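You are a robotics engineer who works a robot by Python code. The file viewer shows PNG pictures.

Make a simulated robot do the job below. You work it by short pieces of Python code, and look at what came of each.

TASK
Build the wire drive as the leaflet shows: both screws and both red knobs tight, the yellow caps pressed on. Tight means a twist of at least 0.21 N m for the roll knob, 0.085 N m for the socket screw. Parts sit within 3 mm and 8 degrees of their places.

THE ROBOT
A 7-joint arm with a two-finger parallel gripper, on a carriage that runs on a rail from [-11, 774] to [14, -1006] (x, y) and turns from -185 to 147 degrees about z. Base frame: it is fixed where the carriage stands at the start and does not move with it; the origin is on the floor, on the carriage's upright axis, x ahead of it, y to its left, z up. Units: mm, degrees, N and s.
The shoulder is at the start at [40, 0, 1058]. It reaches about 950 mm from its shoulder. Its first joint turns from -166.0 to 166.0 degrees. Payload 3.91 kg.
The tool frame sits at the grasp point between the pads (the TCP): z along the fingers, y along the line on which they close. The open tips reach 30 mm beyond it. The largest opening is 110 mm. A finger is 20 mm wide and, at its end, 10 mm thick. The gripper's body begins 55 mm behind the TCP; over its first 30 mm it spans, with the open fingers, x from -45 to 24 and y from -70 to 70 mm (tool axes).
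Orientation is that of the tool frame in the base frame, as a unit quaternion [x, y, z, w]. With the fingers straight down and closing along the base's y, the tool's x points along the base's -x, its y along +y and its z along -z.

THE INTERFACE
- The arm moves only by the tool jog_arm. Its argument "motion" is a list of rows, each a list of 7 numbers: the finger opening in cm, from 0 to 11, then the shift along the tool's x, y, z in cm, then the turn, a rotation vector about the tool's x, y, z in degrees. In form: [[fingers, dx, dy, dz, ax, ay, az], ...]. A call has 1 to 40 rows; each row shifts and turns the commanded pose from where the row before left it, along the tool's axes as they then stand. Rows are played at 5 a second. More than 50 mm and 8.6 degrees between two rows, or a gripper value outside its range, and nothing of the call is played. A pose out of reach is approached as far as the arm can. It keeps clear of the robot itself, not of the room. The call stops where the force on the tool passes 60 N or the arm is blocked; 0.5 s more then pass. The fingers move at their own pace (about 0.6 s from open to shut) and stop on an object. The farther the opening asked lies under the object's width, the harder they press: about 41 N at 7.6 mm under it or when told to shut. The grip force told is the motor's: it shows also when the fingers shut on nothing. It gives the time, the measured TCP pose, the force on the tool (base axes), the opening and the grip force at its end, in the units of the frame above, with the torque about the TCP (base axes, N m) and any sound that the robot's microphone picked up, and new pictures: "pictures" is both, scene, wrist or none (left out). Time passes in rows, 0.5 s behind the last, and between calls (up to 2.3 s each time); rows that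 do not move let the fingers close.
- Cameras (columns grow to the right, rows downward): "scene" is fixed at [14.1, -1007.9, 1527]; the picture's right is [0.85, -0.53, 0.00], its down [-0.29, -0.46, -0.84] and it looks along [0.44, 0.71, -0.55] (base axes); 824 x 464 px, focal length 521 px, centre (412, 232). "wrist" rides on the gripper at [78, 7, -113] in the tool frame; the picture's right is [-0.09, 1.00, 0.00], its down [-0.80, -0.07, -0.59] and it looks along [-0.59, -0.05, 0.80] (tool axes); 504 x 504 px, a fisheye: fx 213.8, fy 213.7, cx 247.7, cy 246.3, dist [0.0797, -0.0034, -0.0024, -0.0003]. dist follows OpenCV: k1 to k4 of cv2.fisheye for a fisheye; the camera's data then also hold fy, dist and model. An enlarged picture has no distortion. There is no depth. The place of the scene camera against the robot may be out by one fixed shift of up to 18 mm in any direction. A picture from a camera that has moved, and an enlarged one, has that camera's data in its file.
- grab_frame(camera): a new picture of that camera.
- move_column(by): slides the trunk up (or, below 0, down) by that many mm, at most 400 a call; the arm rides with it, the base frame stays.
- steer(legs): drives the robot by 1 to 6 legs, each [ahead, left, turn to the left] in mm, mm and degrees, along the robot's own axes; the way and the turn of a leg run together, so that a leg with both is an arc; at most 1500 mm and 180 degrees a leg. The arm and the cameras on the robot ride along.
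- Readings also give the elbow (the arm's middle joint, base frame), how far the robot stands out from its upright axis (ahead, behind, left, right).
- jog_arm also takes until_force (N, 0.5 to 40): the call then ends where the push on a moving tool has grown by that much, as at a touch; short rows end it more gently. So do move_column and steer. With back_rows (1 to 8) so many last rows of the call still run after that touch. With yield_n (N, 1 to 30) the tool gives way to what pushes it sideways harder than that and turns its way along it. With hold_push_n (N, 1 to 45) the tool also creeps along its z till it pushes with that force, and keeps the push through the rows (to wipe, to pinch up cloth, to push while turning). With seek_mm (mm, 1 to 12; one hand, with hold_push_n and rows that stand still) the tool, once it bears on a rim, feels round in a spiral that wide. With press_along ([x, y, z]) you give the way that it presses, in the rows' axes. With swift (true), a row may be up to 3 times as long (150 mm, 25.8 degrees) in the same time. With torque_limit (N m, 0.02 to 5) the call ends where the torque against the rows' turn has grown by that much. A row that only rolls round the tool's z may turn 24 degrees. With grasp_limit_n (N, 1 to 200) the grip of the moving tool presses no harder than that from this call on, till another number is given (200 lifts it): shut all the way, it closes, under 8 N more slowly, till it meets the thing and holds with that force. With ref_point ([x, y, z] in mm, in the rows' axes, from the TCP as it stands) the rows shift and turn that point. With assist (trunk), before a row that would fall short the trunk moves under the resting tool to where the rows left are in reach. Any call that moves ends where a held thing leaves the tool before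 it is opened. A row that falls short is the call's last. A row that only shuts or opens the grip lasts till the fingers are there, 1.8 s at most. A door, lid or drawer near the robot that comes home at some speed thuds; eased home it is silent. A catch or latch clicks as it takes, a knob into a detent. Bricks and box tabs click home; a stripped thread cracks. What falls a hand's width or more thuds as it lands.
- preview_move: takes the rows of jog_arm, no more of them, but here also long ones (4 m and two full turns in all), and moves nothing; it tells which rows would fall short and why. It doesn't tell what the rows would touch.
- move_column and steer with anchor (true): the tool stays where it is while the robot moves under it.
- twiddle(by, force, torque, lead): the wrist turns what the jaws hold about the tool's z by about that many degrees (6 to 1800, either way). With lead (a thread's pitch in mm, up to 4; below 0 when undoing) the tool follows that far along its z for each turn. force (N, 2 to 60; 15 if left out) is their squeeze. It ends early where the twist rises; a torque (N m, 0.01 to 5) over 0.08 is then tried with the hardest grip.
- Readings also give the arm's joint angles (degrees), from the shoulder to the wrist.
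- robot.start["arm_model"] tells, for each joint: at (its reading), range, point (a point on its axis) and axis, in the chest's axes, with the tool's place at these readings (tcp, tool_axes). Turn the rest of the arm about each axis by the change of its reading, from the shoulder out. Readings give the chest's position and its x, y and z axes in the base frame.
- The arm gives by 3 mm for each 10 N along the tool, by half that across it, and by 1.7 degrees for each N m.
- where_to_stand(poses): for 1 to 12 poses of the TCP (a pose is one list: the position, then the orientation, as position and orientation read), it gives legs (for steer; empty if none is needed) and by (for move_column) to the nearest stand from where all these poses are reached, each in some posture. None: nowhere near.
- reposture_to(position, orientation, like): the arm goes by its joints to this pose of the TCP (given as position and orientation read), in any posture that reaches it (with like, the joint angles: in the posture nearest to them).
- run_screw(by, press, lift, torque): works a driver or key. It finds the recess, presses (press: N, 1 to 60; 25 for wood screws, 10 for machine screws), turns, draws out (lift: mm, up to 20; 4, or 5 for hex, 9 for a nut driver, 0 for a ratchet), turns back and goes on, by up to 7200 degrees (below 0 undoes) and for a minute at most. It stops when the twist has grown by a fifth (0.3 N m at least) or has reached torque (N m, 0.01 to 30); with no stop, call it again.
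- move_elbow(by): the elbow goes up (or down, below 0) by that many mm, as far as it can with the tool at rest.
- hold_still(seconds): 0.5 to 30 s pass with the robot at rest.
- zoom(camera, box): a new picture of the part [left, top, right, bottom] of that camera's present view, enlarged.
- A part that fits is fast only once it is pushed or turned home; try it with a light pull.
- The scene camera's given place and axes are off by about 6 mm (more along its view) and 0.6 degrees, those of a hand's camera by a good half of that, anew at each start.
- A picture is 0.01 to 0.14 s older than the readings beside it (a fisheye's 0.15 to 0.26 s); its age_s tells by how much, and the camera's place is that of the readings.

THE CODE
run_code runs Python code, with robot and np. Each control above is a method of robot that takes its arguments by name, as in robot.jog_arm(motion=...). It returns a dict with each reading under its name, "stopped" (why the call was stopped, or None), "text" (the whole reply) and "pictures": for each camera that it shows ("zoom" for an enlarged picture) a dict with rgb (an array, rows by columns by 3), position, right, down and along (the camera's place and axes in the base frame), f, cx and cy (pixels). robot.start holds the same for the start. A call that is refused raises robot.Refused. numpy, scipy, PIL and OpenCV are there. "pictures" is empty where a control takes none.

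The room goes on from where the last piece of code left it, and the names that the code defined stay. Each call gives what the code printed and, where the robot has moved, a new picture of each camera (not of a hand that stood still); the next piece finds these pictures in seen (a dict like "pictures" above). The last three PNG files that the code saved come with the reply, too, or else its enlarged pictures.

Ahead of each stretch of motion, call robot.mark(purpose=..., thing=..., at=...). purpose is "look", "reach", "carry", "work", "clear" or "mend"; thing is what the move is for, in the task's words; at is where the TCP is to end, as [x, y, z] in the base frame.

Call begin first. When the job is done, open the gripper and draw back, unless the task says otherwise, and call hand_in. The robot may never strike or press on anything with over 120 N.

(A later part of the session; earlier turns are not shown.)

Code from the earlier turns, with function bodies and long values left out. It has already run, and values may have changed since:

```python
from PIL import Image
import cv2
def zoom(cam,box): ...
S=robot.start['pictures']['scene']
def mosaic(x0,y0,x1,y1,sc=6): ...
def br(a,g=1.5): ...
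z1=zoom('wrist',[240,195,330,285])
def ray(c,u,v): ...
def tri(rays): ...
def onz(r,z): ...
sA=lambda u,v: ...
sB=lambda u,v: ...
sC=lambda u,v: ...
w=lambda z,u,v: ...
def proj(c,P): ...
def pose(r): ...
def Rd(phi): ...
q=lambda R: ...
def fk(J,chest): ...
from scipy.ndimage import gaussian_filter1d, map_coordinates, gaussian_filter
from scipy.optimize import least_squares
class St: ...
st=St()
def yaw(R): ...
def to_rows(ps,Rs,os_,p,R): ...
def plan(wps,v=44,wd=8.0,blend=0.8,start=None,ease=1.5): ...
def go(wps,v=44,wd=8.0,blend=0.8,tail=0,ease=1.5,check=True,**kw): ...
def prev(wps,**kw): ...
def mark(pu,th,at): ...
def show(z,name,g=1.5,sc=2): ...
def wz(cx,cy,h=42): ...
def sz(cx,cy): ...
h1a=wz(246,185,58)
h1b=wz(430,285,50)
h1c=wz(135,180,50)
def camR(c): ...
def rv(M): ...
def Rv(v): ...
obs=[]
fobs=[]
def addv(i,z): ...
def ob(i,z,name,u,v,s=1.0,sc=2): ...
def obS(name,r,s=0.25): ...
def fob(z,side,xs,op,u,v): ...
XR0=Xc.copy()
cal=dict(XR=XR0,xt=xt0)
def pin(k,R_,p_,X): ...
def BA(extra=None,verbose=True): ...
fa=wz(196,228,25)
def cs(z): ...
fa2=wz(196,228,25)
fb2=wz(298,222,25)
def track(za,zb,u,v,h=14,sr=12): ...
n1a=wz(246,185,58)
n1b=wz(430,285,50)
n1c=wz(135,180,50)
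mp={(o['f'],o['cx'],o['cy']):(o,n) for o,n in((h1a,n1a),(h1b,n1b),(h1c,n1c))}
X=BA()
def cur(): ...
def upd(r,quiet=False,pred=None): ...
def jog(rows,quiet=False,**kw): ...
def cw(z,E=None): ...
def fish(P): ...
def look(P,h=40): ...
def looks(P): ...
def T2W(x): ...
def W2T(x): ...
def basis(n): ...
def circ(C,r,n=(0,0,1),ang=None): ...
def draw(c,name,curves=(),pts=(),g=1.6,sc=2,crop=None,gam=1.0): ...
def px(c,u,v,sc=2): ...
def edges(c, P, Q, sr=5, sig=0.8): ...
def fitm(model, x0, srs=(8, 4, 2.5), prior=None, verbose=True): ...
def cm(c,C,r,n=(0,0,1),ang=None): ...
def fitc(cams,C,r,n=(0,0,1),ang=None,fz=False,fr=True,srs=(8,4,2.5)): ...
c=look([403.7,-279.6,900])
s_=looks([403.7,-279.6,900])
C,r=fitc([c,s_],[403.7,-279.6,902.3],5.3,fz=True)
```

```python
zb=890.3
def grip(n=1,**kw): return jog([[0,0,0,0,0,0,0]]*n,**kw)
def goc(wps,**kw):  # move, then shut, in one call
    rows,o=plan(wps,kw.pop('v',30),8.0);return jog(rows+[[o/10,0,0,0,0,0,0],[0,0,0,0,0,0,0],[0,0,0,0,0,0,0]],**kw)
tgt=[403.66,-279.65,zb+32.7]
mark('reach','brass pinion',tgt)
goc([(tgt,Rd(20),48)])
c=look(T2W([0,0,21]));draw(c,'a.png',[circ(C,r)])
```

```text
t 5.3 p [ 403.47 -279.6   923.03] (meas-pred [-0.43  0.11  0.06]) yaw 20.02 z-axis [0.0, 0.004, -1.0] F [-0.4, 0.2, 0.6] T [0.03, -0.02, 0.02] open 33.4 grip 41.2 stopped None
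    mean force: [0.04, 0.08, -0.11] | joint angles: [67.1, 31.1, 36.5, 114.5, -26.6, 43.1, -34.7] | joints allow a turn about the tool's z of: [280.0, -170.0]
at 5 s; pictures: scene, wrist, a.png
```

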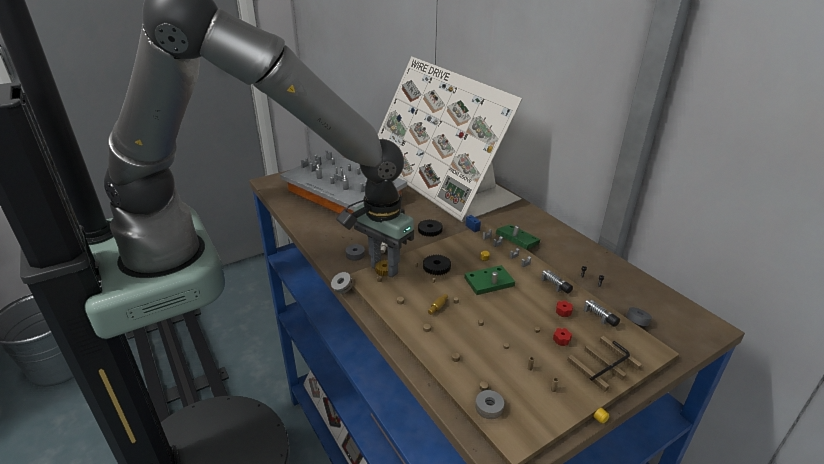

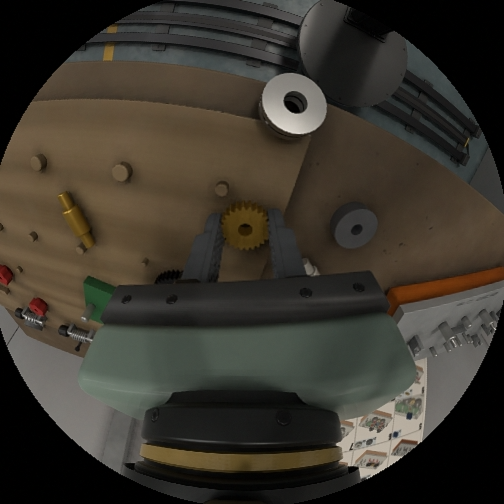

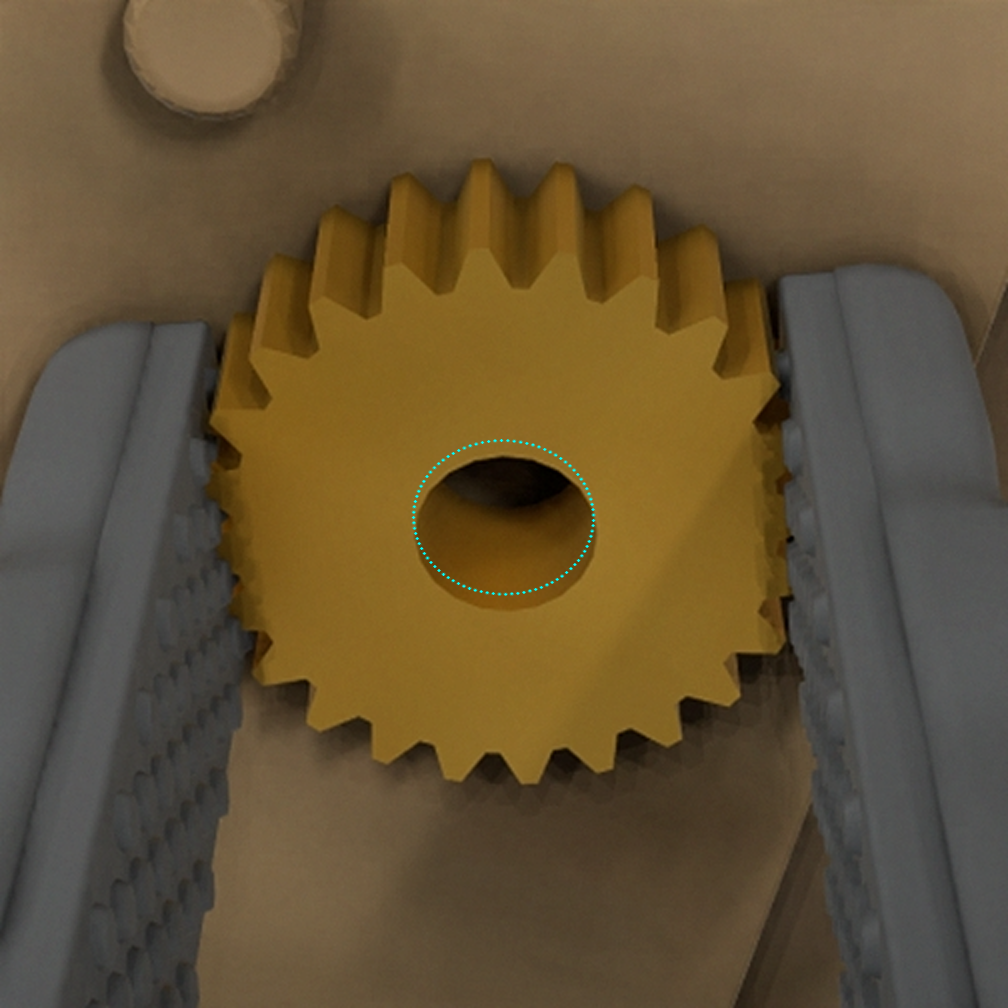

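```python
keep={}
keep['v2']=dict(pin=c,groll=look([311,-277,902]),proll=look([386,-180,892]),pegA=look([381.6,-377,897]),brass=look([434,-426,898]))
Cn,rn=fitc([c],C,5.37,fz=True,fr=False);print('in hand',W2T(Cn))
Cn,rn=fitc([c],C,5.37,fz=False,fr=True);print('in hand',W2T(Cn))
tgt=np.array([440.5,45,1030])+15*np.array([.94,.34,0])
mark('carry','brass pinion',tgt)
go([([403.6,-275,1000],None,0),([440,-130,1035]),(tgt,Rd(20))] if False else [([403.6,-275,1000],None,0),([440,-130,1035],None,0),(tgt,Rd(20),0)],tail=1)
```

```text
fit [ 404.01 -279.4   903.58    5.37] med res 0.09 out 0.00
in hand [-0.55 -0.06 19.45]
fit [ 404.75 -279.21  902.35    5.42] med res 0.09 out 0.00
in hand [-1.32 -0.15 20.68]
t 7.9 p [ 454.86   51.54 1030.44] (meas-pred [0.3  1.7  0.52]) yaw 19.99 z-axis [0.001, 0.0, -1.0] F [0.1, 0.5, -0.6] T [-0.01, 0.06, 0.0] open 33.4 grip 41.0 stopped None
    joint angles: [38.6, 16.8, 52.7, 116.5, -16.5, 54.3, 2.7] | joints allow a turn about the tool's z of: [180.0, -220.0]
at 8 s; pictures: scene, wrist, 062_zoom.png, 063_zoom.png, 064_zoom.png
```

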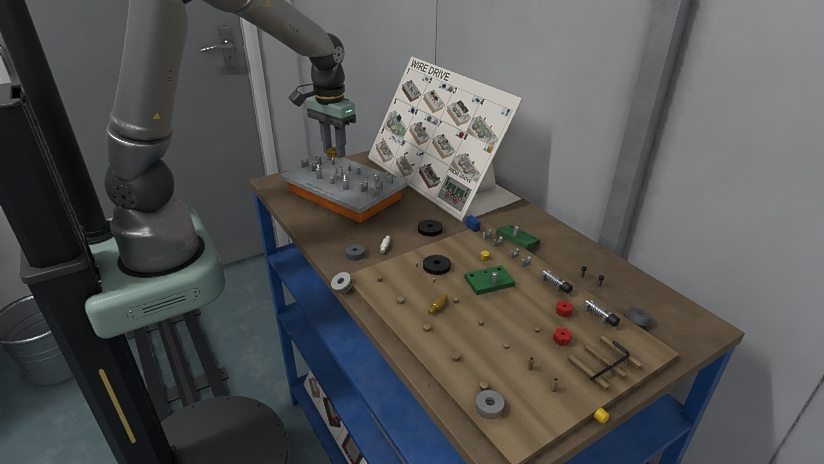

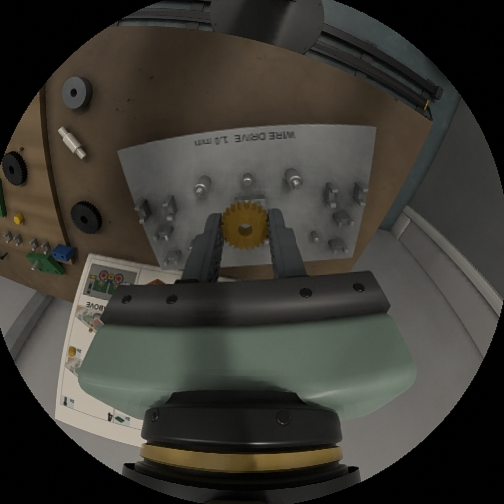

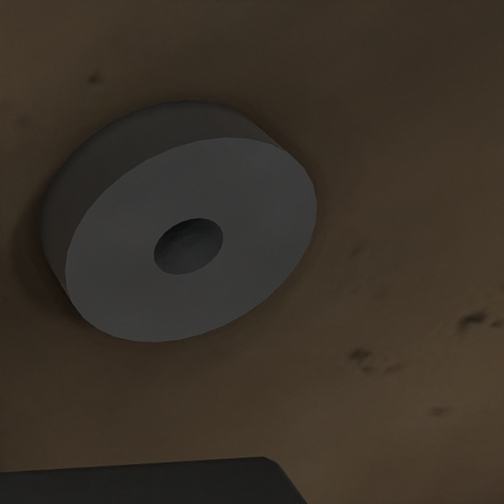

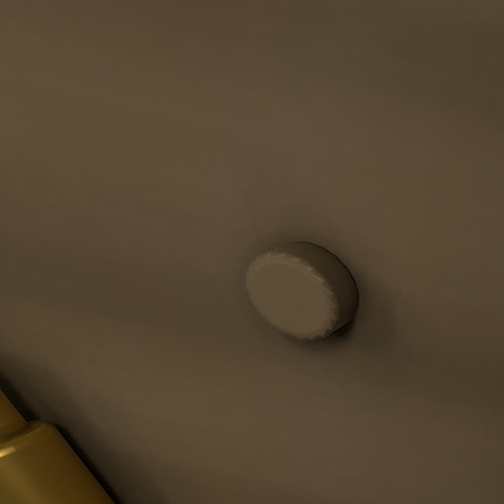

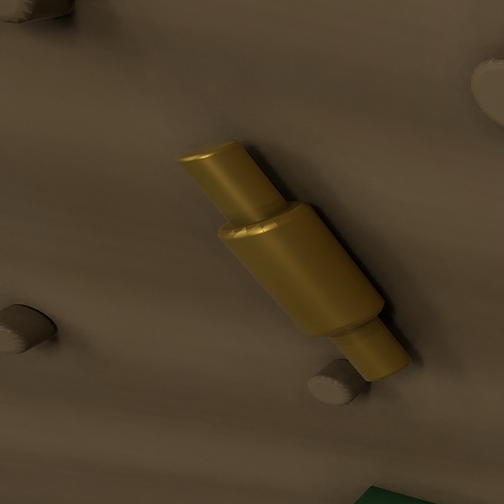

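```python
def wzc(u,v,h=42): z=wz(u,v,h);return cw(z)
v3=dict(mid=wzc(248,190,62),R=wzc(160,215,50),L=wzc(335,215,50),FR=wzc(130,160,30),FL=wzc(365,135,30),g1=wzc(86,217,30),pr=wzc(78,110,45),g2=wzc(35,175,34),blue=wzc(55,255,30),hand=look(T2W([0,0,21])))
keep['v3']=v3
draw(v3['mid'],'a.png');draw(v3['R'],'b.png');draw(v3['L'],'c.png')
```

```text
at 8 s; pictures: a.png, b.png, c.png
```

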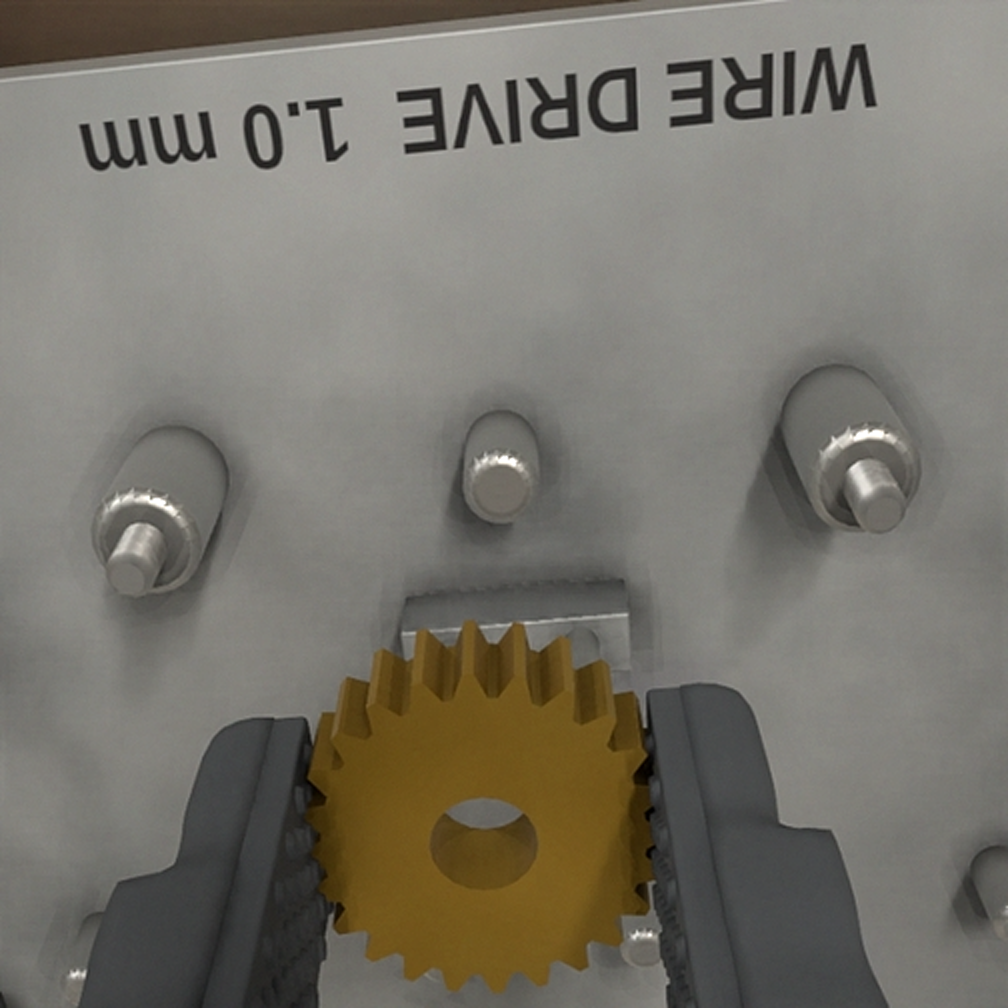

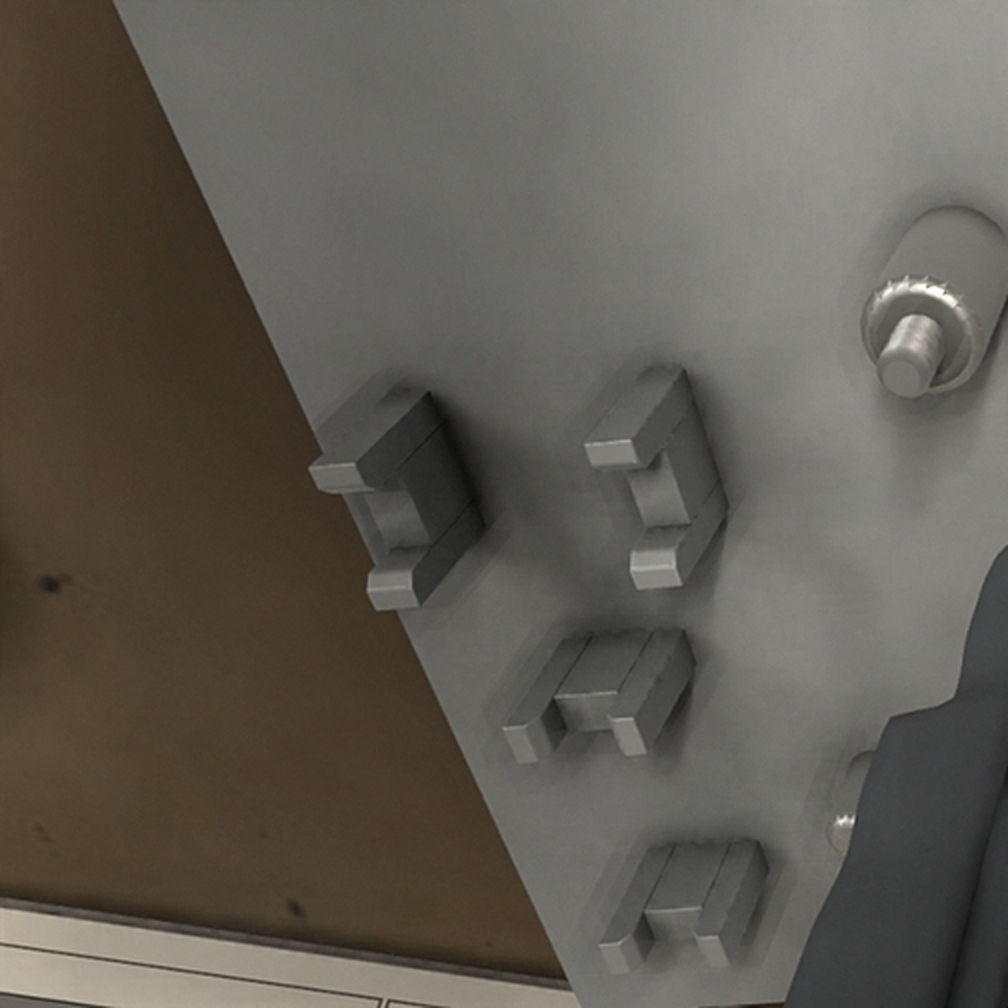

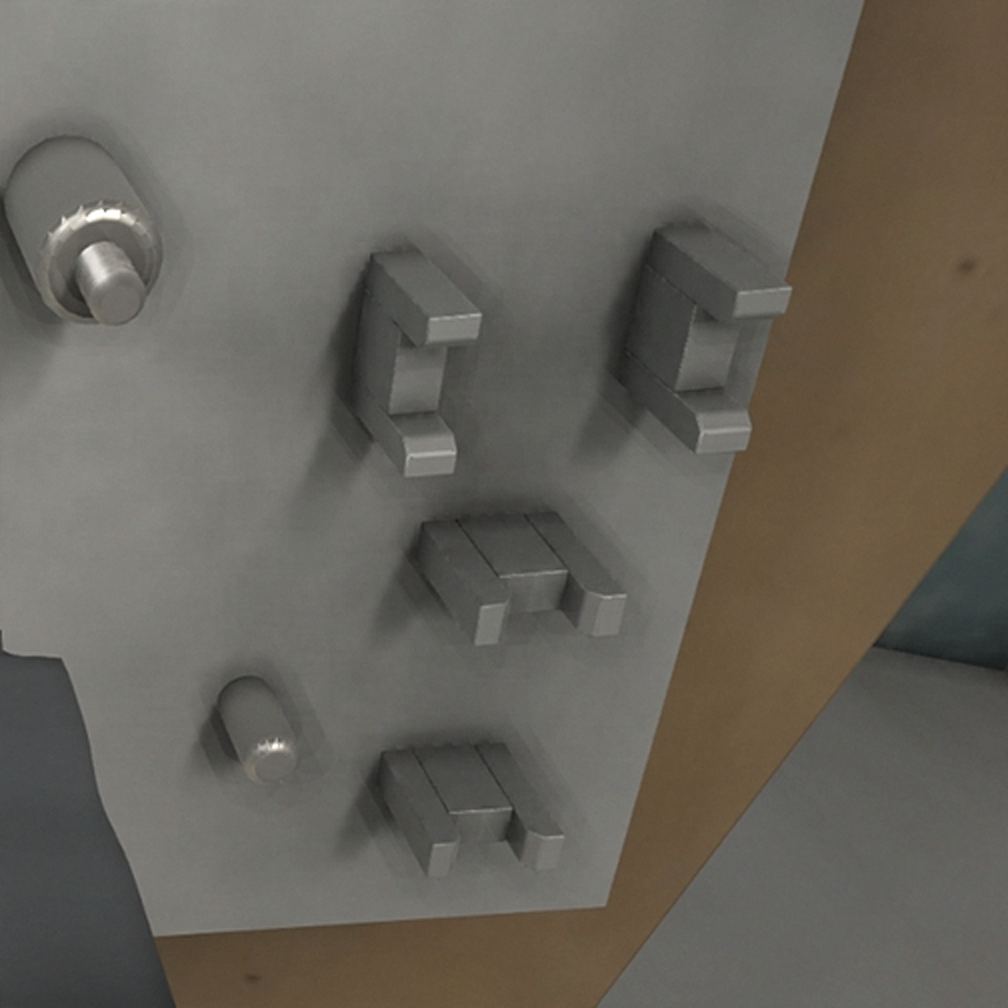

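```python
def obc(i,c,name,C,r,n=(0,0,1),s=0.4,srs=(10,5,2.5),ang=None):
    x=fitm(lambda x:[cm(c,x[:3],x[3],n,ang)],np.r_[C,r],srs,prior=[50,50,1e-3,2],verbose=False);print(name,i,x)
    u,v=proj(c,x[:3])[0]
    obs[:]=[o for o in obs if not(o[0]==i and o[2]==name)]
    obs.append((i,(c['f'],c['cx'],c['cy']),name,u,v,s));return x
def addc(i,c): addv(i,c['raw'])
addc(3,v3['mid']);addc(2,keep['v2']['pin'])
SB=looks([470,50,935]);SG1=looks([570,-185,890]);SG2=looks([497,-323,902]);SP=looks([386,-180,892])
zt=878.3
def SZ(r,z):  # old scene ray -> corrected point
    u,v=proj(S,r[0]+r[1]*1000)[0];return onz(ray(cs(S),u,v),z)
g1=SZ(sB(660,124),zt+12);pr1=SZ(sB(210,267),zt+14)
obc('S',SG1,'gear1',g1,7.4);obc(3,v3['g1'],'gear1',g1,7.4)
obc('S',SG2,'gear2',X['gear2'],7.4);obc(3,v3['g2'],'gear2',X['gear2'],7.4);obc(0,cw(z1,cal['T'][0]),'gear2',X['gear2'],7.4,srs=(4,2))
obc('S',SP,'proll1',pr1,19);obc(3,v3['pr'],'proll1',pr1,19);obc(2,keep['v2']['proll'],'proll1',pr1,19)
obc('S',SB,'holeL',X['holeL'],3.2,srs=(4,2));obc('S',SB,'holeR',X['holeR'],3.2,srs=(4,2))
obc(1,cw(n1b,cal['T'][1]),'holeR',X['holeR'],3.2,srs=(4,2))
obc('S',s_,'pinion',C,5.37,srs=(3,2));obc(1,cw(n1a,cal['T'][1]),'pinion',C,5.37,srs=(3,2));obc(0,cw(z1,cal['T'][0]),'pinion',C,5.37,srs=(3,2))
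ob(3,v3['mid'],'studR',128,576);ob(3,v3['mid'],'studL',882,513);ob(3,v3['mid'],'pinP',499,491)
ob(2,keep['v2']['pegA'],'pegA',291,296,sc=1);ob(2,keep['v2']['brass'],'pegD',331,389,sc=1)
draw(SB,'a.png');draw(v3['FR'],'b.png');draw(v3['FL'],'c.png')
```

```text
gear1 S [ 569.85 -187.92  890.3     7.26]
gear1 3 [ 570.46 -185.84  890.3     7.47]
gear2 S [ 497.18 -322.89  901.86    7.31]
gear2 3 [ 499.73 -319.86  901.86    7.23]
gear2 0 [ 497.77 -322.93  901.86    7.24]
proll1 S [ 383.69 -187.72  892.3    19.69]
proll1 3 [ 386.12 -183.35  892.3    19.75]
proll1 2 [ 385.19 -187.39  892.3    19.66]
holeL S [497.33 115.72 925.49   3.  ]
holeR S [528.62  32.11 925.29   3.07]
holeR 1 [528.69  31.43 925.29   3.  ]
pinion S [ 403.49 -279.62  902.35    5.34]
pinion 1 [ 403.75 -279.64  902.35    5.37]
pinion 0 [ 403.96 -279.27  902.35    5.31]
at 8 s; pictures: a.png, b.png, c.png
```

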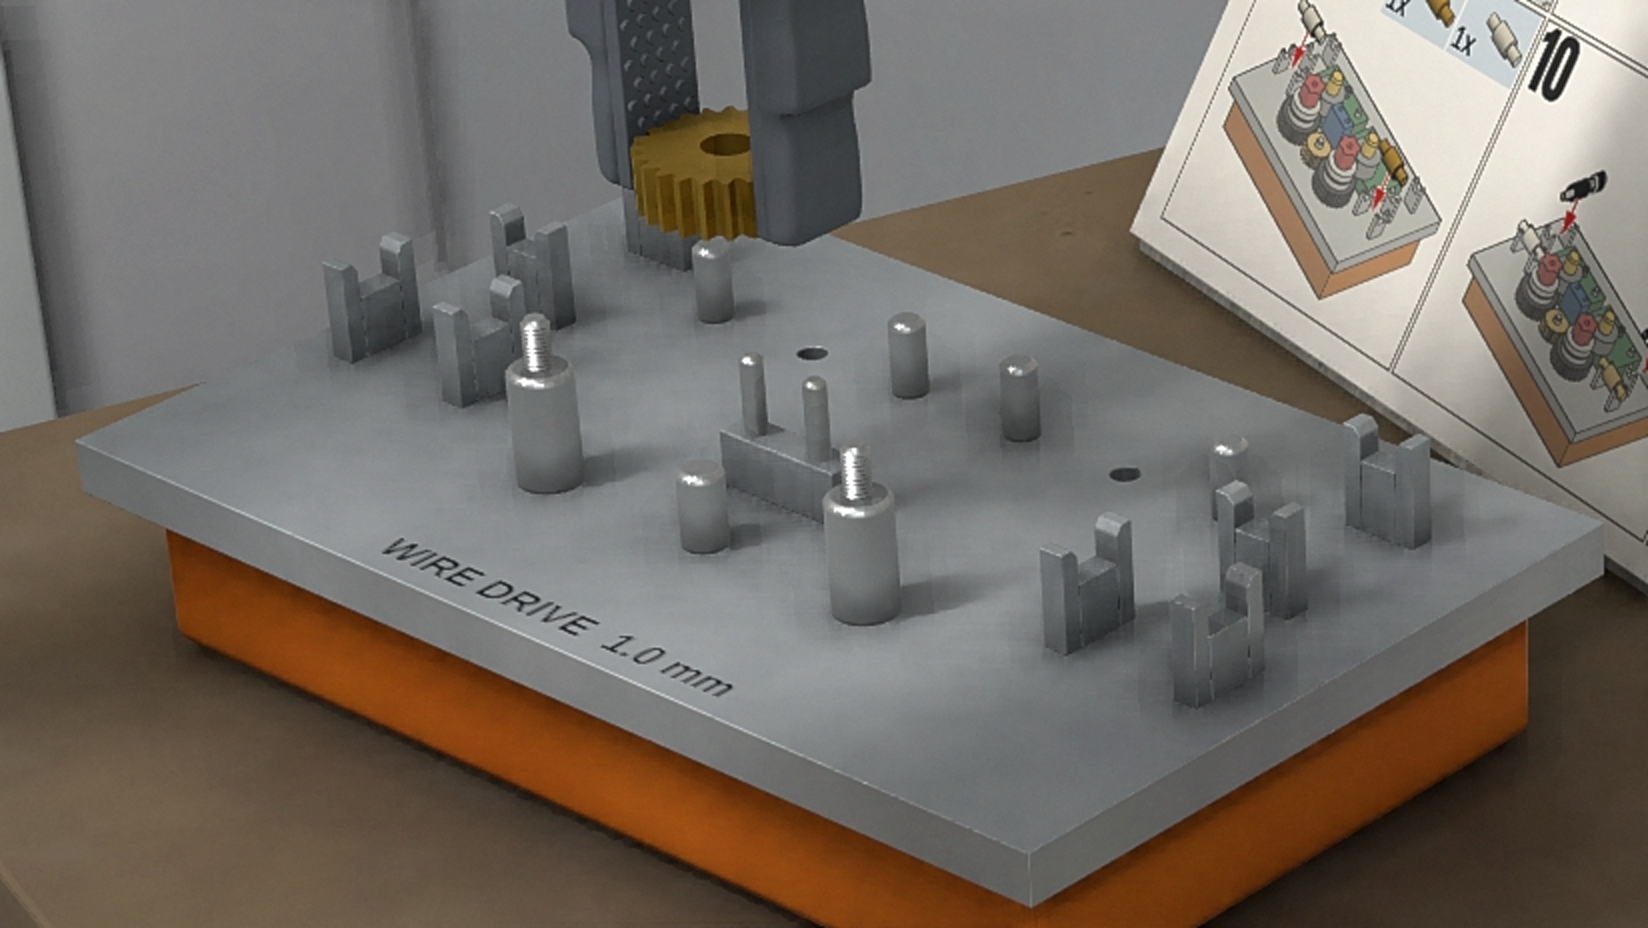

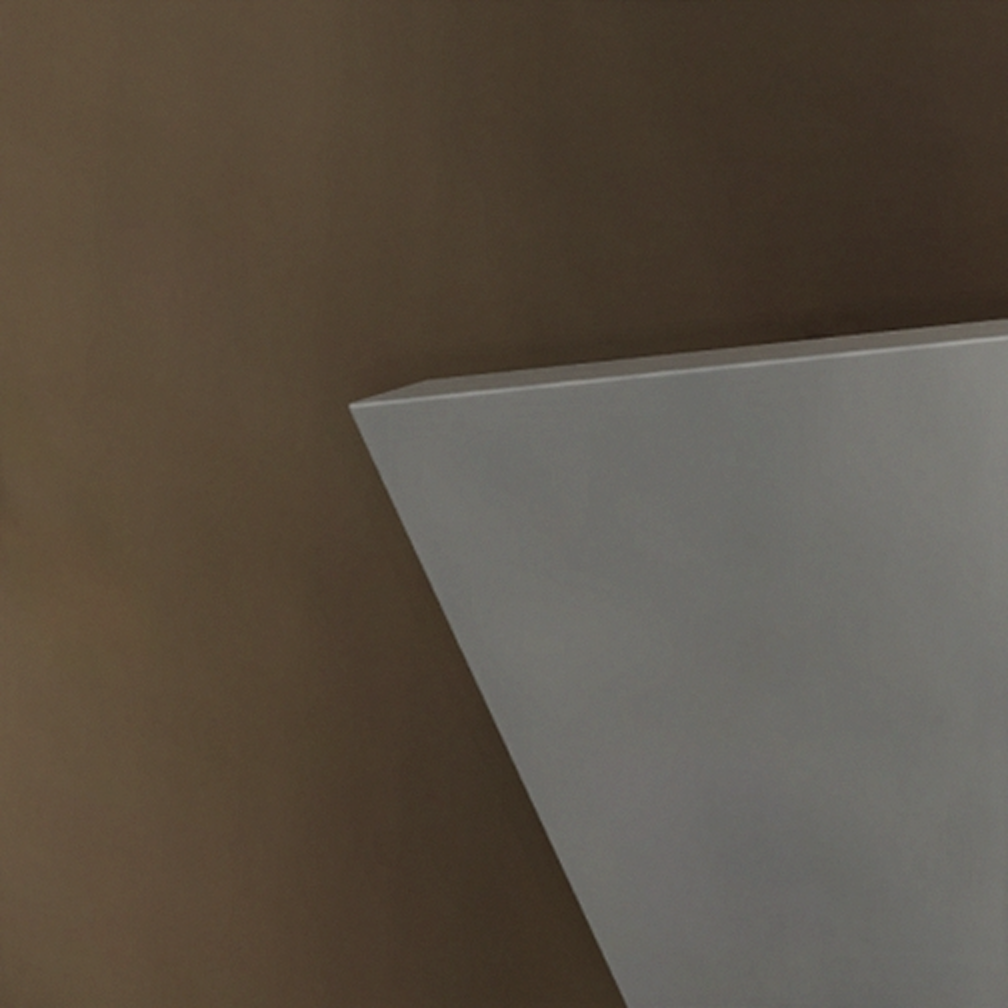

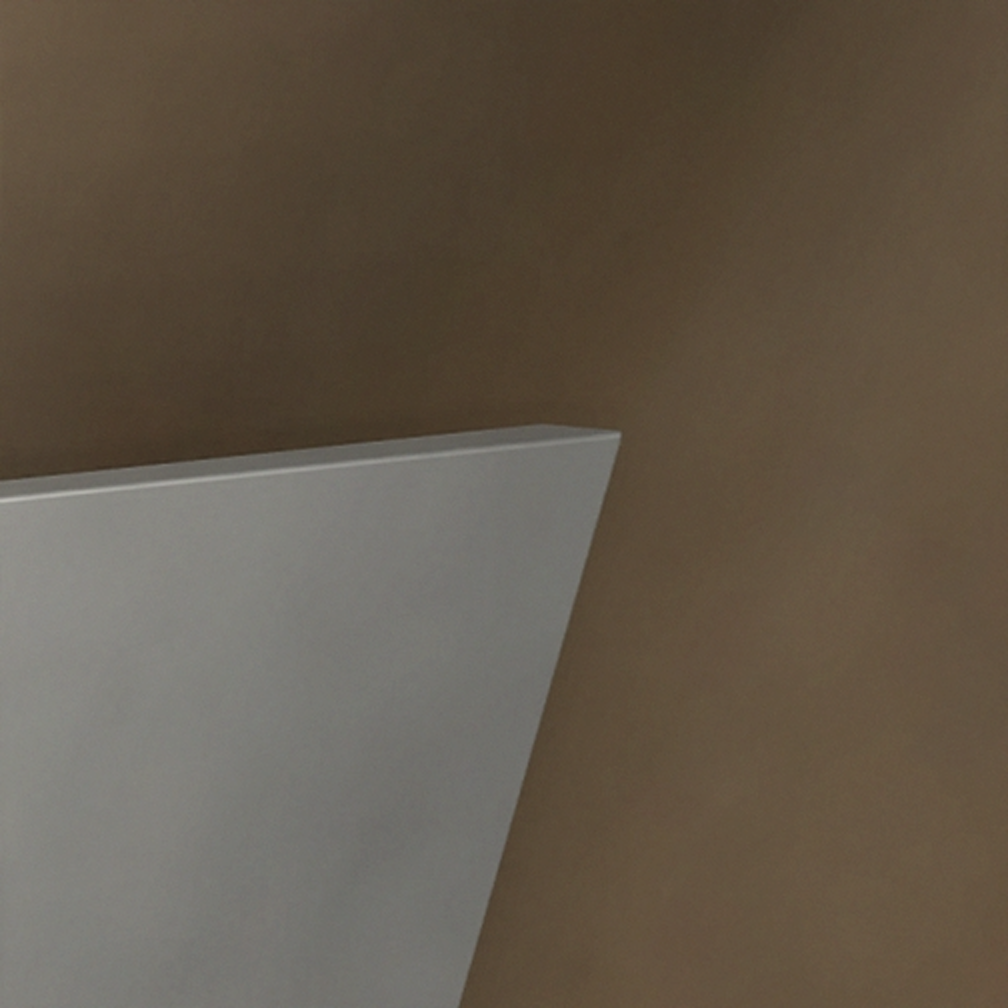

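```python
def rm(i,name): obs[:]=[o for o in obs if not(o[0]==i and o[2]==name)]
for n in('cornerFL','studL','studR'): rm('S',n)
for n in('studL','studR'): rm(0,n);rm(1,n)
for n,u,v in(('cornerFL',76,442),('cornerFR',1030,853),('cornerBR',1603,522),('pinP',700,468),('studL',535,318),('studR',852,451)): ob('S',SB,n,u,v,.8)
ob(3,v3['FL'],'cornerFL',621,433);ob(3,v3['FR'],'cornerFR',349,404);ob(3,v3['L'],'cornerBL',607,906)
Ph=T2W([-1,-.1,20.3]);obc(3,v3['hand'],'held',Ph,5.37);obc('S',SB,'held',onz(px(SB,726,144),Ph[2]),5.37,ang=np.arange(60,200,4),srs=(3,2),s=1.)
lev=['cornerFL','cornerFR','cornerBR','cornerBL','holeL','holeR']
def extra(X):
    z=np.array([X[n][2] for n in lev]);pg=np.array([X['peg'+a][2] for a in 'ABCDEFG'])
    return [(z-z.mean())/.05,(X['pinion'][2]-X['gear2'][2])/.05,(X['studL'][2]-X['studR'][2])/.3,(pg-pg.mean())/.4]
X=BA(extra)
for k,v in X.items(): print(k,v)
```

```text
held 3 [ 455.94   51.8  1010.14    5.43]
held S [ 453.39   47.06 1010.14    5.26]
he [-0.17 -0.19 -0.1   4.06  2.39  0.73] +- [0.11 0.08 0.07 0.56 0.27 1.06] scene [  0.03  -0.23  -0.25   6.62   0.3  -11.74] fing [-0.41  0.13 -0.07] [ 0.16 -0.24 -0.27] cost 35.41971730308181
 view 0 [-0.58 -0.39  0.52  0.07  0.07  0.05] cam res [-0.34  0.27 -0.26]
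 view 1 [ 0.79  0.04  0.14  0.05 -0.08  0.04] cam res [0.61 0.77 0.32]
 view 3 [-0.08 -0.7  -0.24 -0.16 -0.07 -0.12] cam res [-0.4  -0.66 -0.15]
 view 2 [-0.18  0.45  0.05  0.07 -0.01 -0.01] cam res [ 0.51  1.04 -1.15]
 big: []
 fing [[-0.0, 0.2], [-0.0, -1.3], [-0.5, -0.3], [0.1, 1.4], [0.0, -0.4], [0.4, -0.1], [0.1, 0.4]]
cornerBL [510.77 218.46 925.97]
cornerBR [603.05 -37.47 925.97]
cornerFL [350.48 159.3  925.97]
cornerFR [443.72 -95.79 925.97]
gear1 [ 571.31 -188.36  889.95]
gear2 [ 499.35 -323.06  901.13]
held [ 456.3    51.16 1009.19]
holeL [498.73 116.81 925.97]
holeR [529.85  31.96 925.97]
pegA [ 383.23 -377.14  896.57]
pegB [ 385.9  -462.2   896.71]
pegC [ 380.99 -302.03  896.29]
pegD [ 470.25 -429.63  896.35]
pegE [ 472.33 -499.41  896.31]
pegF [ 465.89 -299.38  896.28]
pegG [ 468.07 -359.44  896.31]
pinP [443.98  48.98 942.85]
pinion [ 405.49 -279.08  901.15]
proll1 [ 385.93 -185.55  890.62]
studL [428.32  91.89 961.83]
studR [459.06   6.38 961.68]
tube1 [ 477.16 -619.33  910.66]
tube2 [ 478.84 -669.62  910.83]
at 8 s; pictures: none, as the robot has not moved
```

```python
def pf(X):
    u=X['cornerFR']+X['cornerBR']-X['cornerFL']-X['cornerBL'];u[2]=0;u/=np.linalg.norm(u);v=np.array([-u[1],u[0],0]);o=X['pinP'].copy();o[2]=X['holeL'][2]
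    return o,np.stack([u,v,[0,0,1]],1)
def extra2(X):
    o,B=pf(X);Q={n:B.T@(X[n]-o) for n in lev+['studL','studR']};r=extra(X)
    for a,b in(('cornerFL','cornerFR'),('cornerBL','cornerBR'),('holeL','holeR'),('studL','studR')): r.append(np.array([Q[a][0]+Q[b][0],Q[a][1]-Q[b][1]])/.1)
    r+=[(Q['cornerFL'][0]-Q['cornerBL'][0])/.1,(Q['studL'][1]+Q['studR'][1])/.15,(Q['holeR'][0]-Q['studR'][0])/.15]
    return r
X=BA(extra2);o,B=pf(X);print(o,np.degrees(np.arctan2(B[1,1],B[0,1])))
for n in lev+['studL','studR','pinP']: print(n,B.T@(X[n]-o))
print(X['pinion'],X['gear1'],X['proll1'])
p3,R3=cal['T'][3];print(R3.T@(X['held']-p3))
```

```text
he [-0.13 -0.17 -0.09  3.95  2.29  0.71] +- [0.1  0.07 0.07 0.54 0.24 1.06] scene [  0.07  -0.25  -0.24   6.69   0.08 -12.52] fing [-0.41  0.12 -0.07] [ 0.16 -0.24 -0.27] cost 39.09135100095713
 view 0 [-0.55 -0.45  0.57  0.06  0.05  0.04] cam res [-0.34  0.23 -0.24]
 view 1 [ 0.77  0.08  0.21  0.06 -0.08  0.04] cam res [0.57 0.77 0.38]
 view 3 [-0.06 -0.75 -0.35 -0.19 -0.05 -0.11] cam res [-0.33 -0.66 -0.22]
 view 2 [-0.22  0.51  0.05  0.07 -0.01 -0.02] cam res [ 0.47  1.09 -1.16]
 big: [('S', 'studR', [2.2, -2.0])]
 fing [[-0.0, 0.1], [-0.0, -1.3], [-0.5, -0.3], [0.0, 1.4], [0.1, -0.4], [0.4, -0.1], [0.1, 0.4]]
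[443.68  48.85 926.07] 20.07975696608918
cornerFL [-135.7   -49.7    -0.01]
cornerFR [135.73 -49.69   0.01]
cornerBR [135.69 120.36   0.  ]
cornerBL [-135.71  120.37    0.01]
holeL [-45.26  75.18   0.  ]
holeR [45.27 75.18  0.  ]
studL [-45.33  -0.    36.12]
studR [45.3  -0.03 35.77]
pinP [ 0.    0.   17.13]
[ 405.46 -278.98  901.12] [ 571.18 -188.25  889.95] [ 385.87 -185.56  890.71]
[-1.33 -0.14 20.72]
at 8 s; pictures: none, as the robot has not moved
```

```python
PO,PB=o.copy(),B.copy()
def PW(q): return PO+np.array(q,float)@PB.T
def WP(p): return (np.array(p,float)-PO)@PB
st.E=(cal['T'][3][0].copy(),cal['T'][3][1].copy())
ct=wzc(246,140,52)
g=cv2.cvtColor(ct['rgb'],cv2.COLOR_RGB2GRAY).astype(np.float32);g4=cv2.resize(np.sqrt(g+4),None,fx=4,fy=4,interpolation=cv2.INTER_CUBIC)
thr=(np.percentile(g4,1)+np.percentile(g4[600:1400],60))/2
cn,_=cv2.findContours((g4<thr).astype(np.uint8),cv2.RETR_LIST,cv2.CHAIN_APPROX_NONE)
TP=[];TQ=[]
for k in cn:
    k=gaussian_filter1d(k[:,0].astype(float),3,axis=0,mode='wrap')
    if len(k)<80: continue
    q_=np.array([WP(onz(px(ct,u,v,4),PO[2])) for u,v in k[::2]])
    if np.abs(q_[:,0]).max()>60 or q_[:,1].max()>-25 or q_[:,1].min()<-47.5: continue
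    t=np.roll(q_,-3,0)-np.roll(q_,3,0);t/=np.linalg.norm(t,axis=1)[:,None]+1e-9
    for i in range(0,len(q_),7):
        if t[i]@t[(i+3)%len(t)]>.97 and t[i]@t[i-3]>.97: TP.append(q_[i]);TQ.append(q_[i]+.1*t[i])
TP=np.array(TP);TQ=np.array(TQ)
e=edges(ct,PW(TP),PW(TQ),2);TP2=np.array([WP(onz(ray(ct,u,v),PO[2])) for u,v in e[0]]);TQ=TQ+TP2-TP;TP=TP2
print(len(TP),TP.min(0),TP.max(0))
def seg(a,b,n):
    a=np.array(a,float);b=np.array(b,float);P=a+np.outer(np.linspace(.02,.98,n),b-a);return P,P+.1*(b-a)/np.linalg.norm(b-a)
hw,vf,vb=135.71,-49.7,120.36
EL=[seg([-hw,vf,0],[-hw,vb,0],60),seg([hw,vf,0],[hw,vb,0],60),seg([-hw,vb,0],[hw,vb,0],90)]
EP=np.vstack([e[0] for e in EL]);EQ=np.vstack([e[1] for e in EL])
def vis(P,held=22):
    p,R=cur();a=cal['xt'];b=(P-p)@R;ok=np.ones(len(P),bool);op=st.r['opening']/2
    for t in np.linspace(0,1,120):
        x=a+(b-a)*t;X_,Y_,Z_=x.T
        ok&=~((X_<28)&(X_>-60)&(np.abs(Y_)<80)&(Z_<-52))
        ok&=~((np.abs(X_)<13)&(np.abs(Y_)>op-2)&(np.abs(Y_)<op+19)&(Z_<32))
        if held: ok&=~((np.hypot(X_,Y_)<held)&(Z_<36)&(Z_>15))
    return ok
def locate(held=22,pic=None,text=True,setE=True,srs=(12,6,3,2)):
    cams=[];mp_=[]
    groups=[(TP[TP[:,0]<0],TQ[TP[:,0]<0]),(TP[TP[:,0]>=0],TQ[TP[:,0]>=0])] if text else []
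    for P,Q in EL:
        h=len(P)//2;groups+=[(P[:h],Q[:h]),(P[h:],Q[h:])]
    for gi,(P,Q) in enumerate(groups):
        Pw,Qw=PW(P),PW(Q);m=vis(Pw,held)
        F=np.array([fish(a) for a in Pw]);m&=np.hypot(F[:,0]-248,F[:,1]-246)<205
        if m.sum()<8: continue
        F=F[m];ce=(F.min(0)+F.max(0))/2;h=max(36,(F.max(0)-F.min(0)).max()/2+8)
        try: c=wzc(ce[0],ce[1],h)
        except robot.Refused: continue
        cams.append((c,Pw[m],Qw[m],text and gi<2))
    p,R=cur()
    def mod(x,only=False):
        E=(p+x[:3],Rv(x[3:])@R);out=[]
        for c,P,Q,tx in cams:
            d=cw(c['raw'],E)
            if 'sm' not in c: edges(c,P[:2],Q[:2])
            d['sm']=c['sm'];out.append((d,P,Q))
        return out
    # coarse search on the lettering
    best=(-1,np.zeros(6))
    if any(c[3] for c in cams):
        for dx in np.arange(-2,2.1,.5):
            for dy in np.arange(-2,2.1,.5):
                x=np.array([dx,dy,0,0,0,0.]);sc=sum(edges(d,P[::3],Q[::3],1)[2].sum() for (d,P,Q),c in zip(mod(x),cams) if c[3])
                if sc>best[0]: best=(sc,x)
        srs=(4,3,2,2)
    x=best[1].copy();pri=np.array([1.5,1.5,1.,.07,.07,.07])/4
    for sr in srs:
        Es=[edges(d,P,Q,sr if c[3] else sr*2) for (d,P,Q),c in zip(mod(x),cams)]
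        def f(x): return np.concatenate([((proj(d,P)-e[0])*e[1]).sum(1)*(e[2]>.15*np.percentile(e[2],75)) for (d,P,Q),e in zip(mod(x),Es)]+[x/pri/2])
        s=least_squares(f,x,loss='cauchy',f_scale=.7);x=s.x
    print('locate',x,'med',[round(float(np.median(np.abs(((proj(d,P)-e[0])*e[1]).sum(1)))),2) for (d,P,Q),e in zip(mod(x),Es)],[len(c[1]) for c in cams])
    if pic: Image.fromarray(np.hstack([draw(d,None,[P],sc=1) for d,P,Q in mod(x)][:3])).save(pic)
    if setE: st.E=(p+x[:3],Rv(x[3:])@R);st.var=.03
    return x
locate(pic='a.png')
c=look(PW([0,0,10]));draw(c,'b.png',[circ(PW([0,0,0]),5),circ(PW([0,0,17]),3.6),circ(PW([0,0,15.5]),5)])
```

```text
356 [-49.21 -44.25   0.  ] [ 48.23 -37.22   0.  ]
locate [ 0.18 -0.21 -0.28  0.08  0.12  0.04] med [0.11, 0.07, 0.27, 0.22, 0.12, 0.38, 0.62, 1.41] [219, 137, 30, 30, 30, 30, 24, 19]
at 8 s; pictures: a.png, b.png
```

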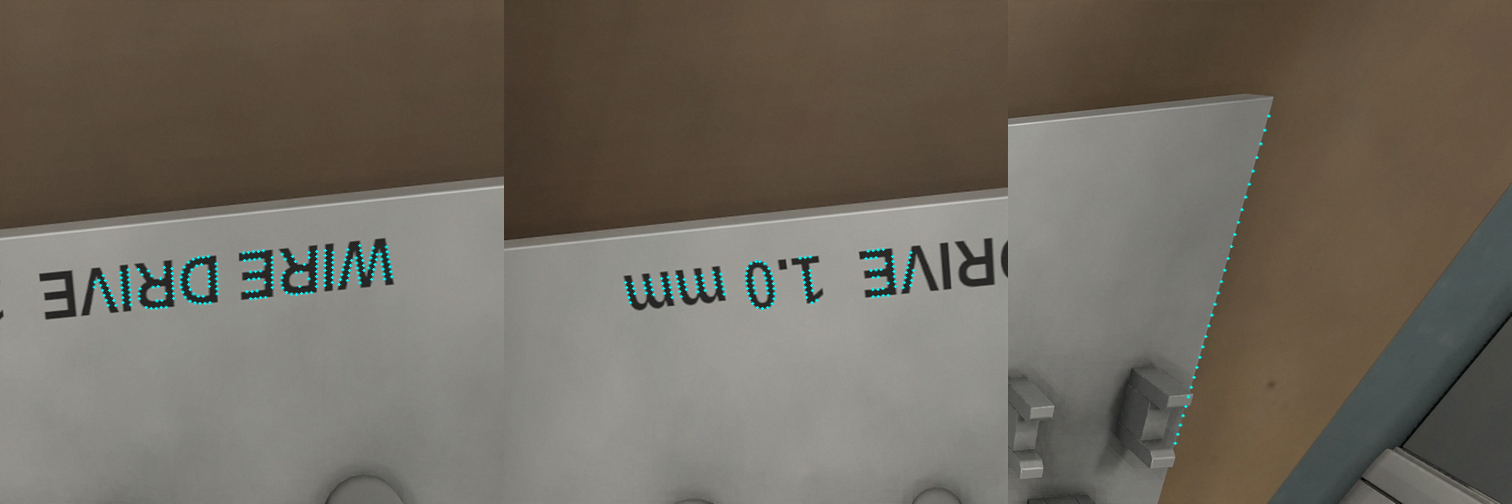

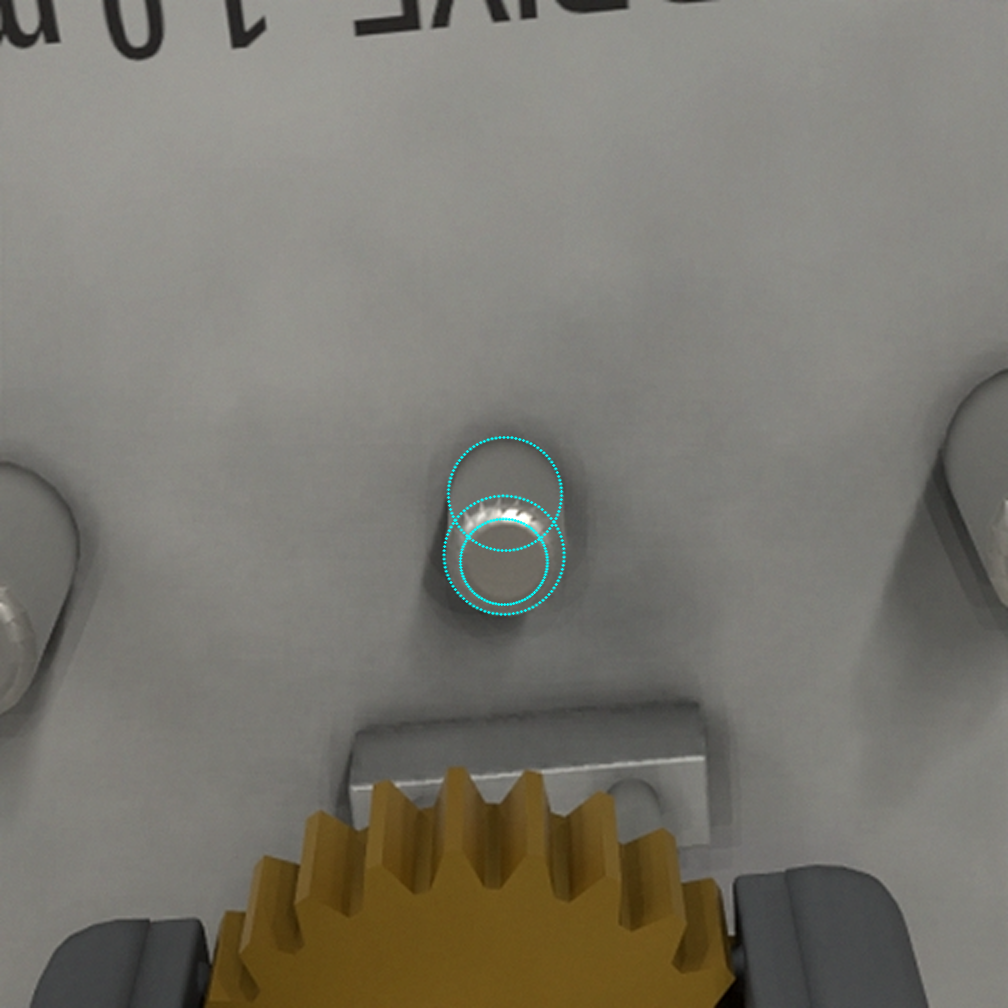

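```python
PH=20.08
def over(q,h,R):  # TCP so that held point h (tool frame) is at plate point q
    return PW(q)-R@np.array(h,float)
hp=np.array([-1.33,-.14,32.7])
mark('carry','brass pinion',over([0,0,0],hp,Rd(PH)))
go([(over([0,0,45],hp,Rd(PH)),Rd(PH),0),(over([0,0,21],hp,Rd(PH)),Rd(PH),0)],v=25,blend=.5,tail=1)
locate(pic='a.png')
c=look(T2W([0,0,21]));Cn,rn=fitc([c],T2W([-1.3,-.1,20.7]),5.4,fz=False,fr=True);print('in hand',W2T(Cn),'plate',WP(T2W(hp)))
s_=looks(PW([0,0,20]));draw(s_,'b.png',[circ(T2W(hp),18.75),circ(PW([0,0,0]),5)],crop=(500,200,1150,700))
```

```text
t 9.3 p [442.27  48.43 979.64] (meas-pred [-0.53 -0.45 -0.64]) yaw 19.99 z-axis [0.001, 0.002, -1.0] F [-0.7, 0.1, -1.3] T [0.01, 0.0, 0.02] open 33.4 grip 40.6 stopped None
    joint angles: [35.8, 20.0, 49.2, 122.2, -20.9, 46.3, 6.4] | joints allow a turn about the tool's z of: [180.0, -220.0]
locate [-0.57  2.06 -0.07 -0.03 -0.02 -0.05] med [0.5, 0.37, 0.09, 0.19, 0.07, 0.23] [219, 137, 30, 11, 30, 11]
fit [443.03  50.85 958.87   5.43] med res 0.10 out 0.00
in hand [-1.33 -0.14 20.7 ] plate [-2.12  0.1  20.79]
at 9 s; pictures: scene, wrist, a.png, b.png
```

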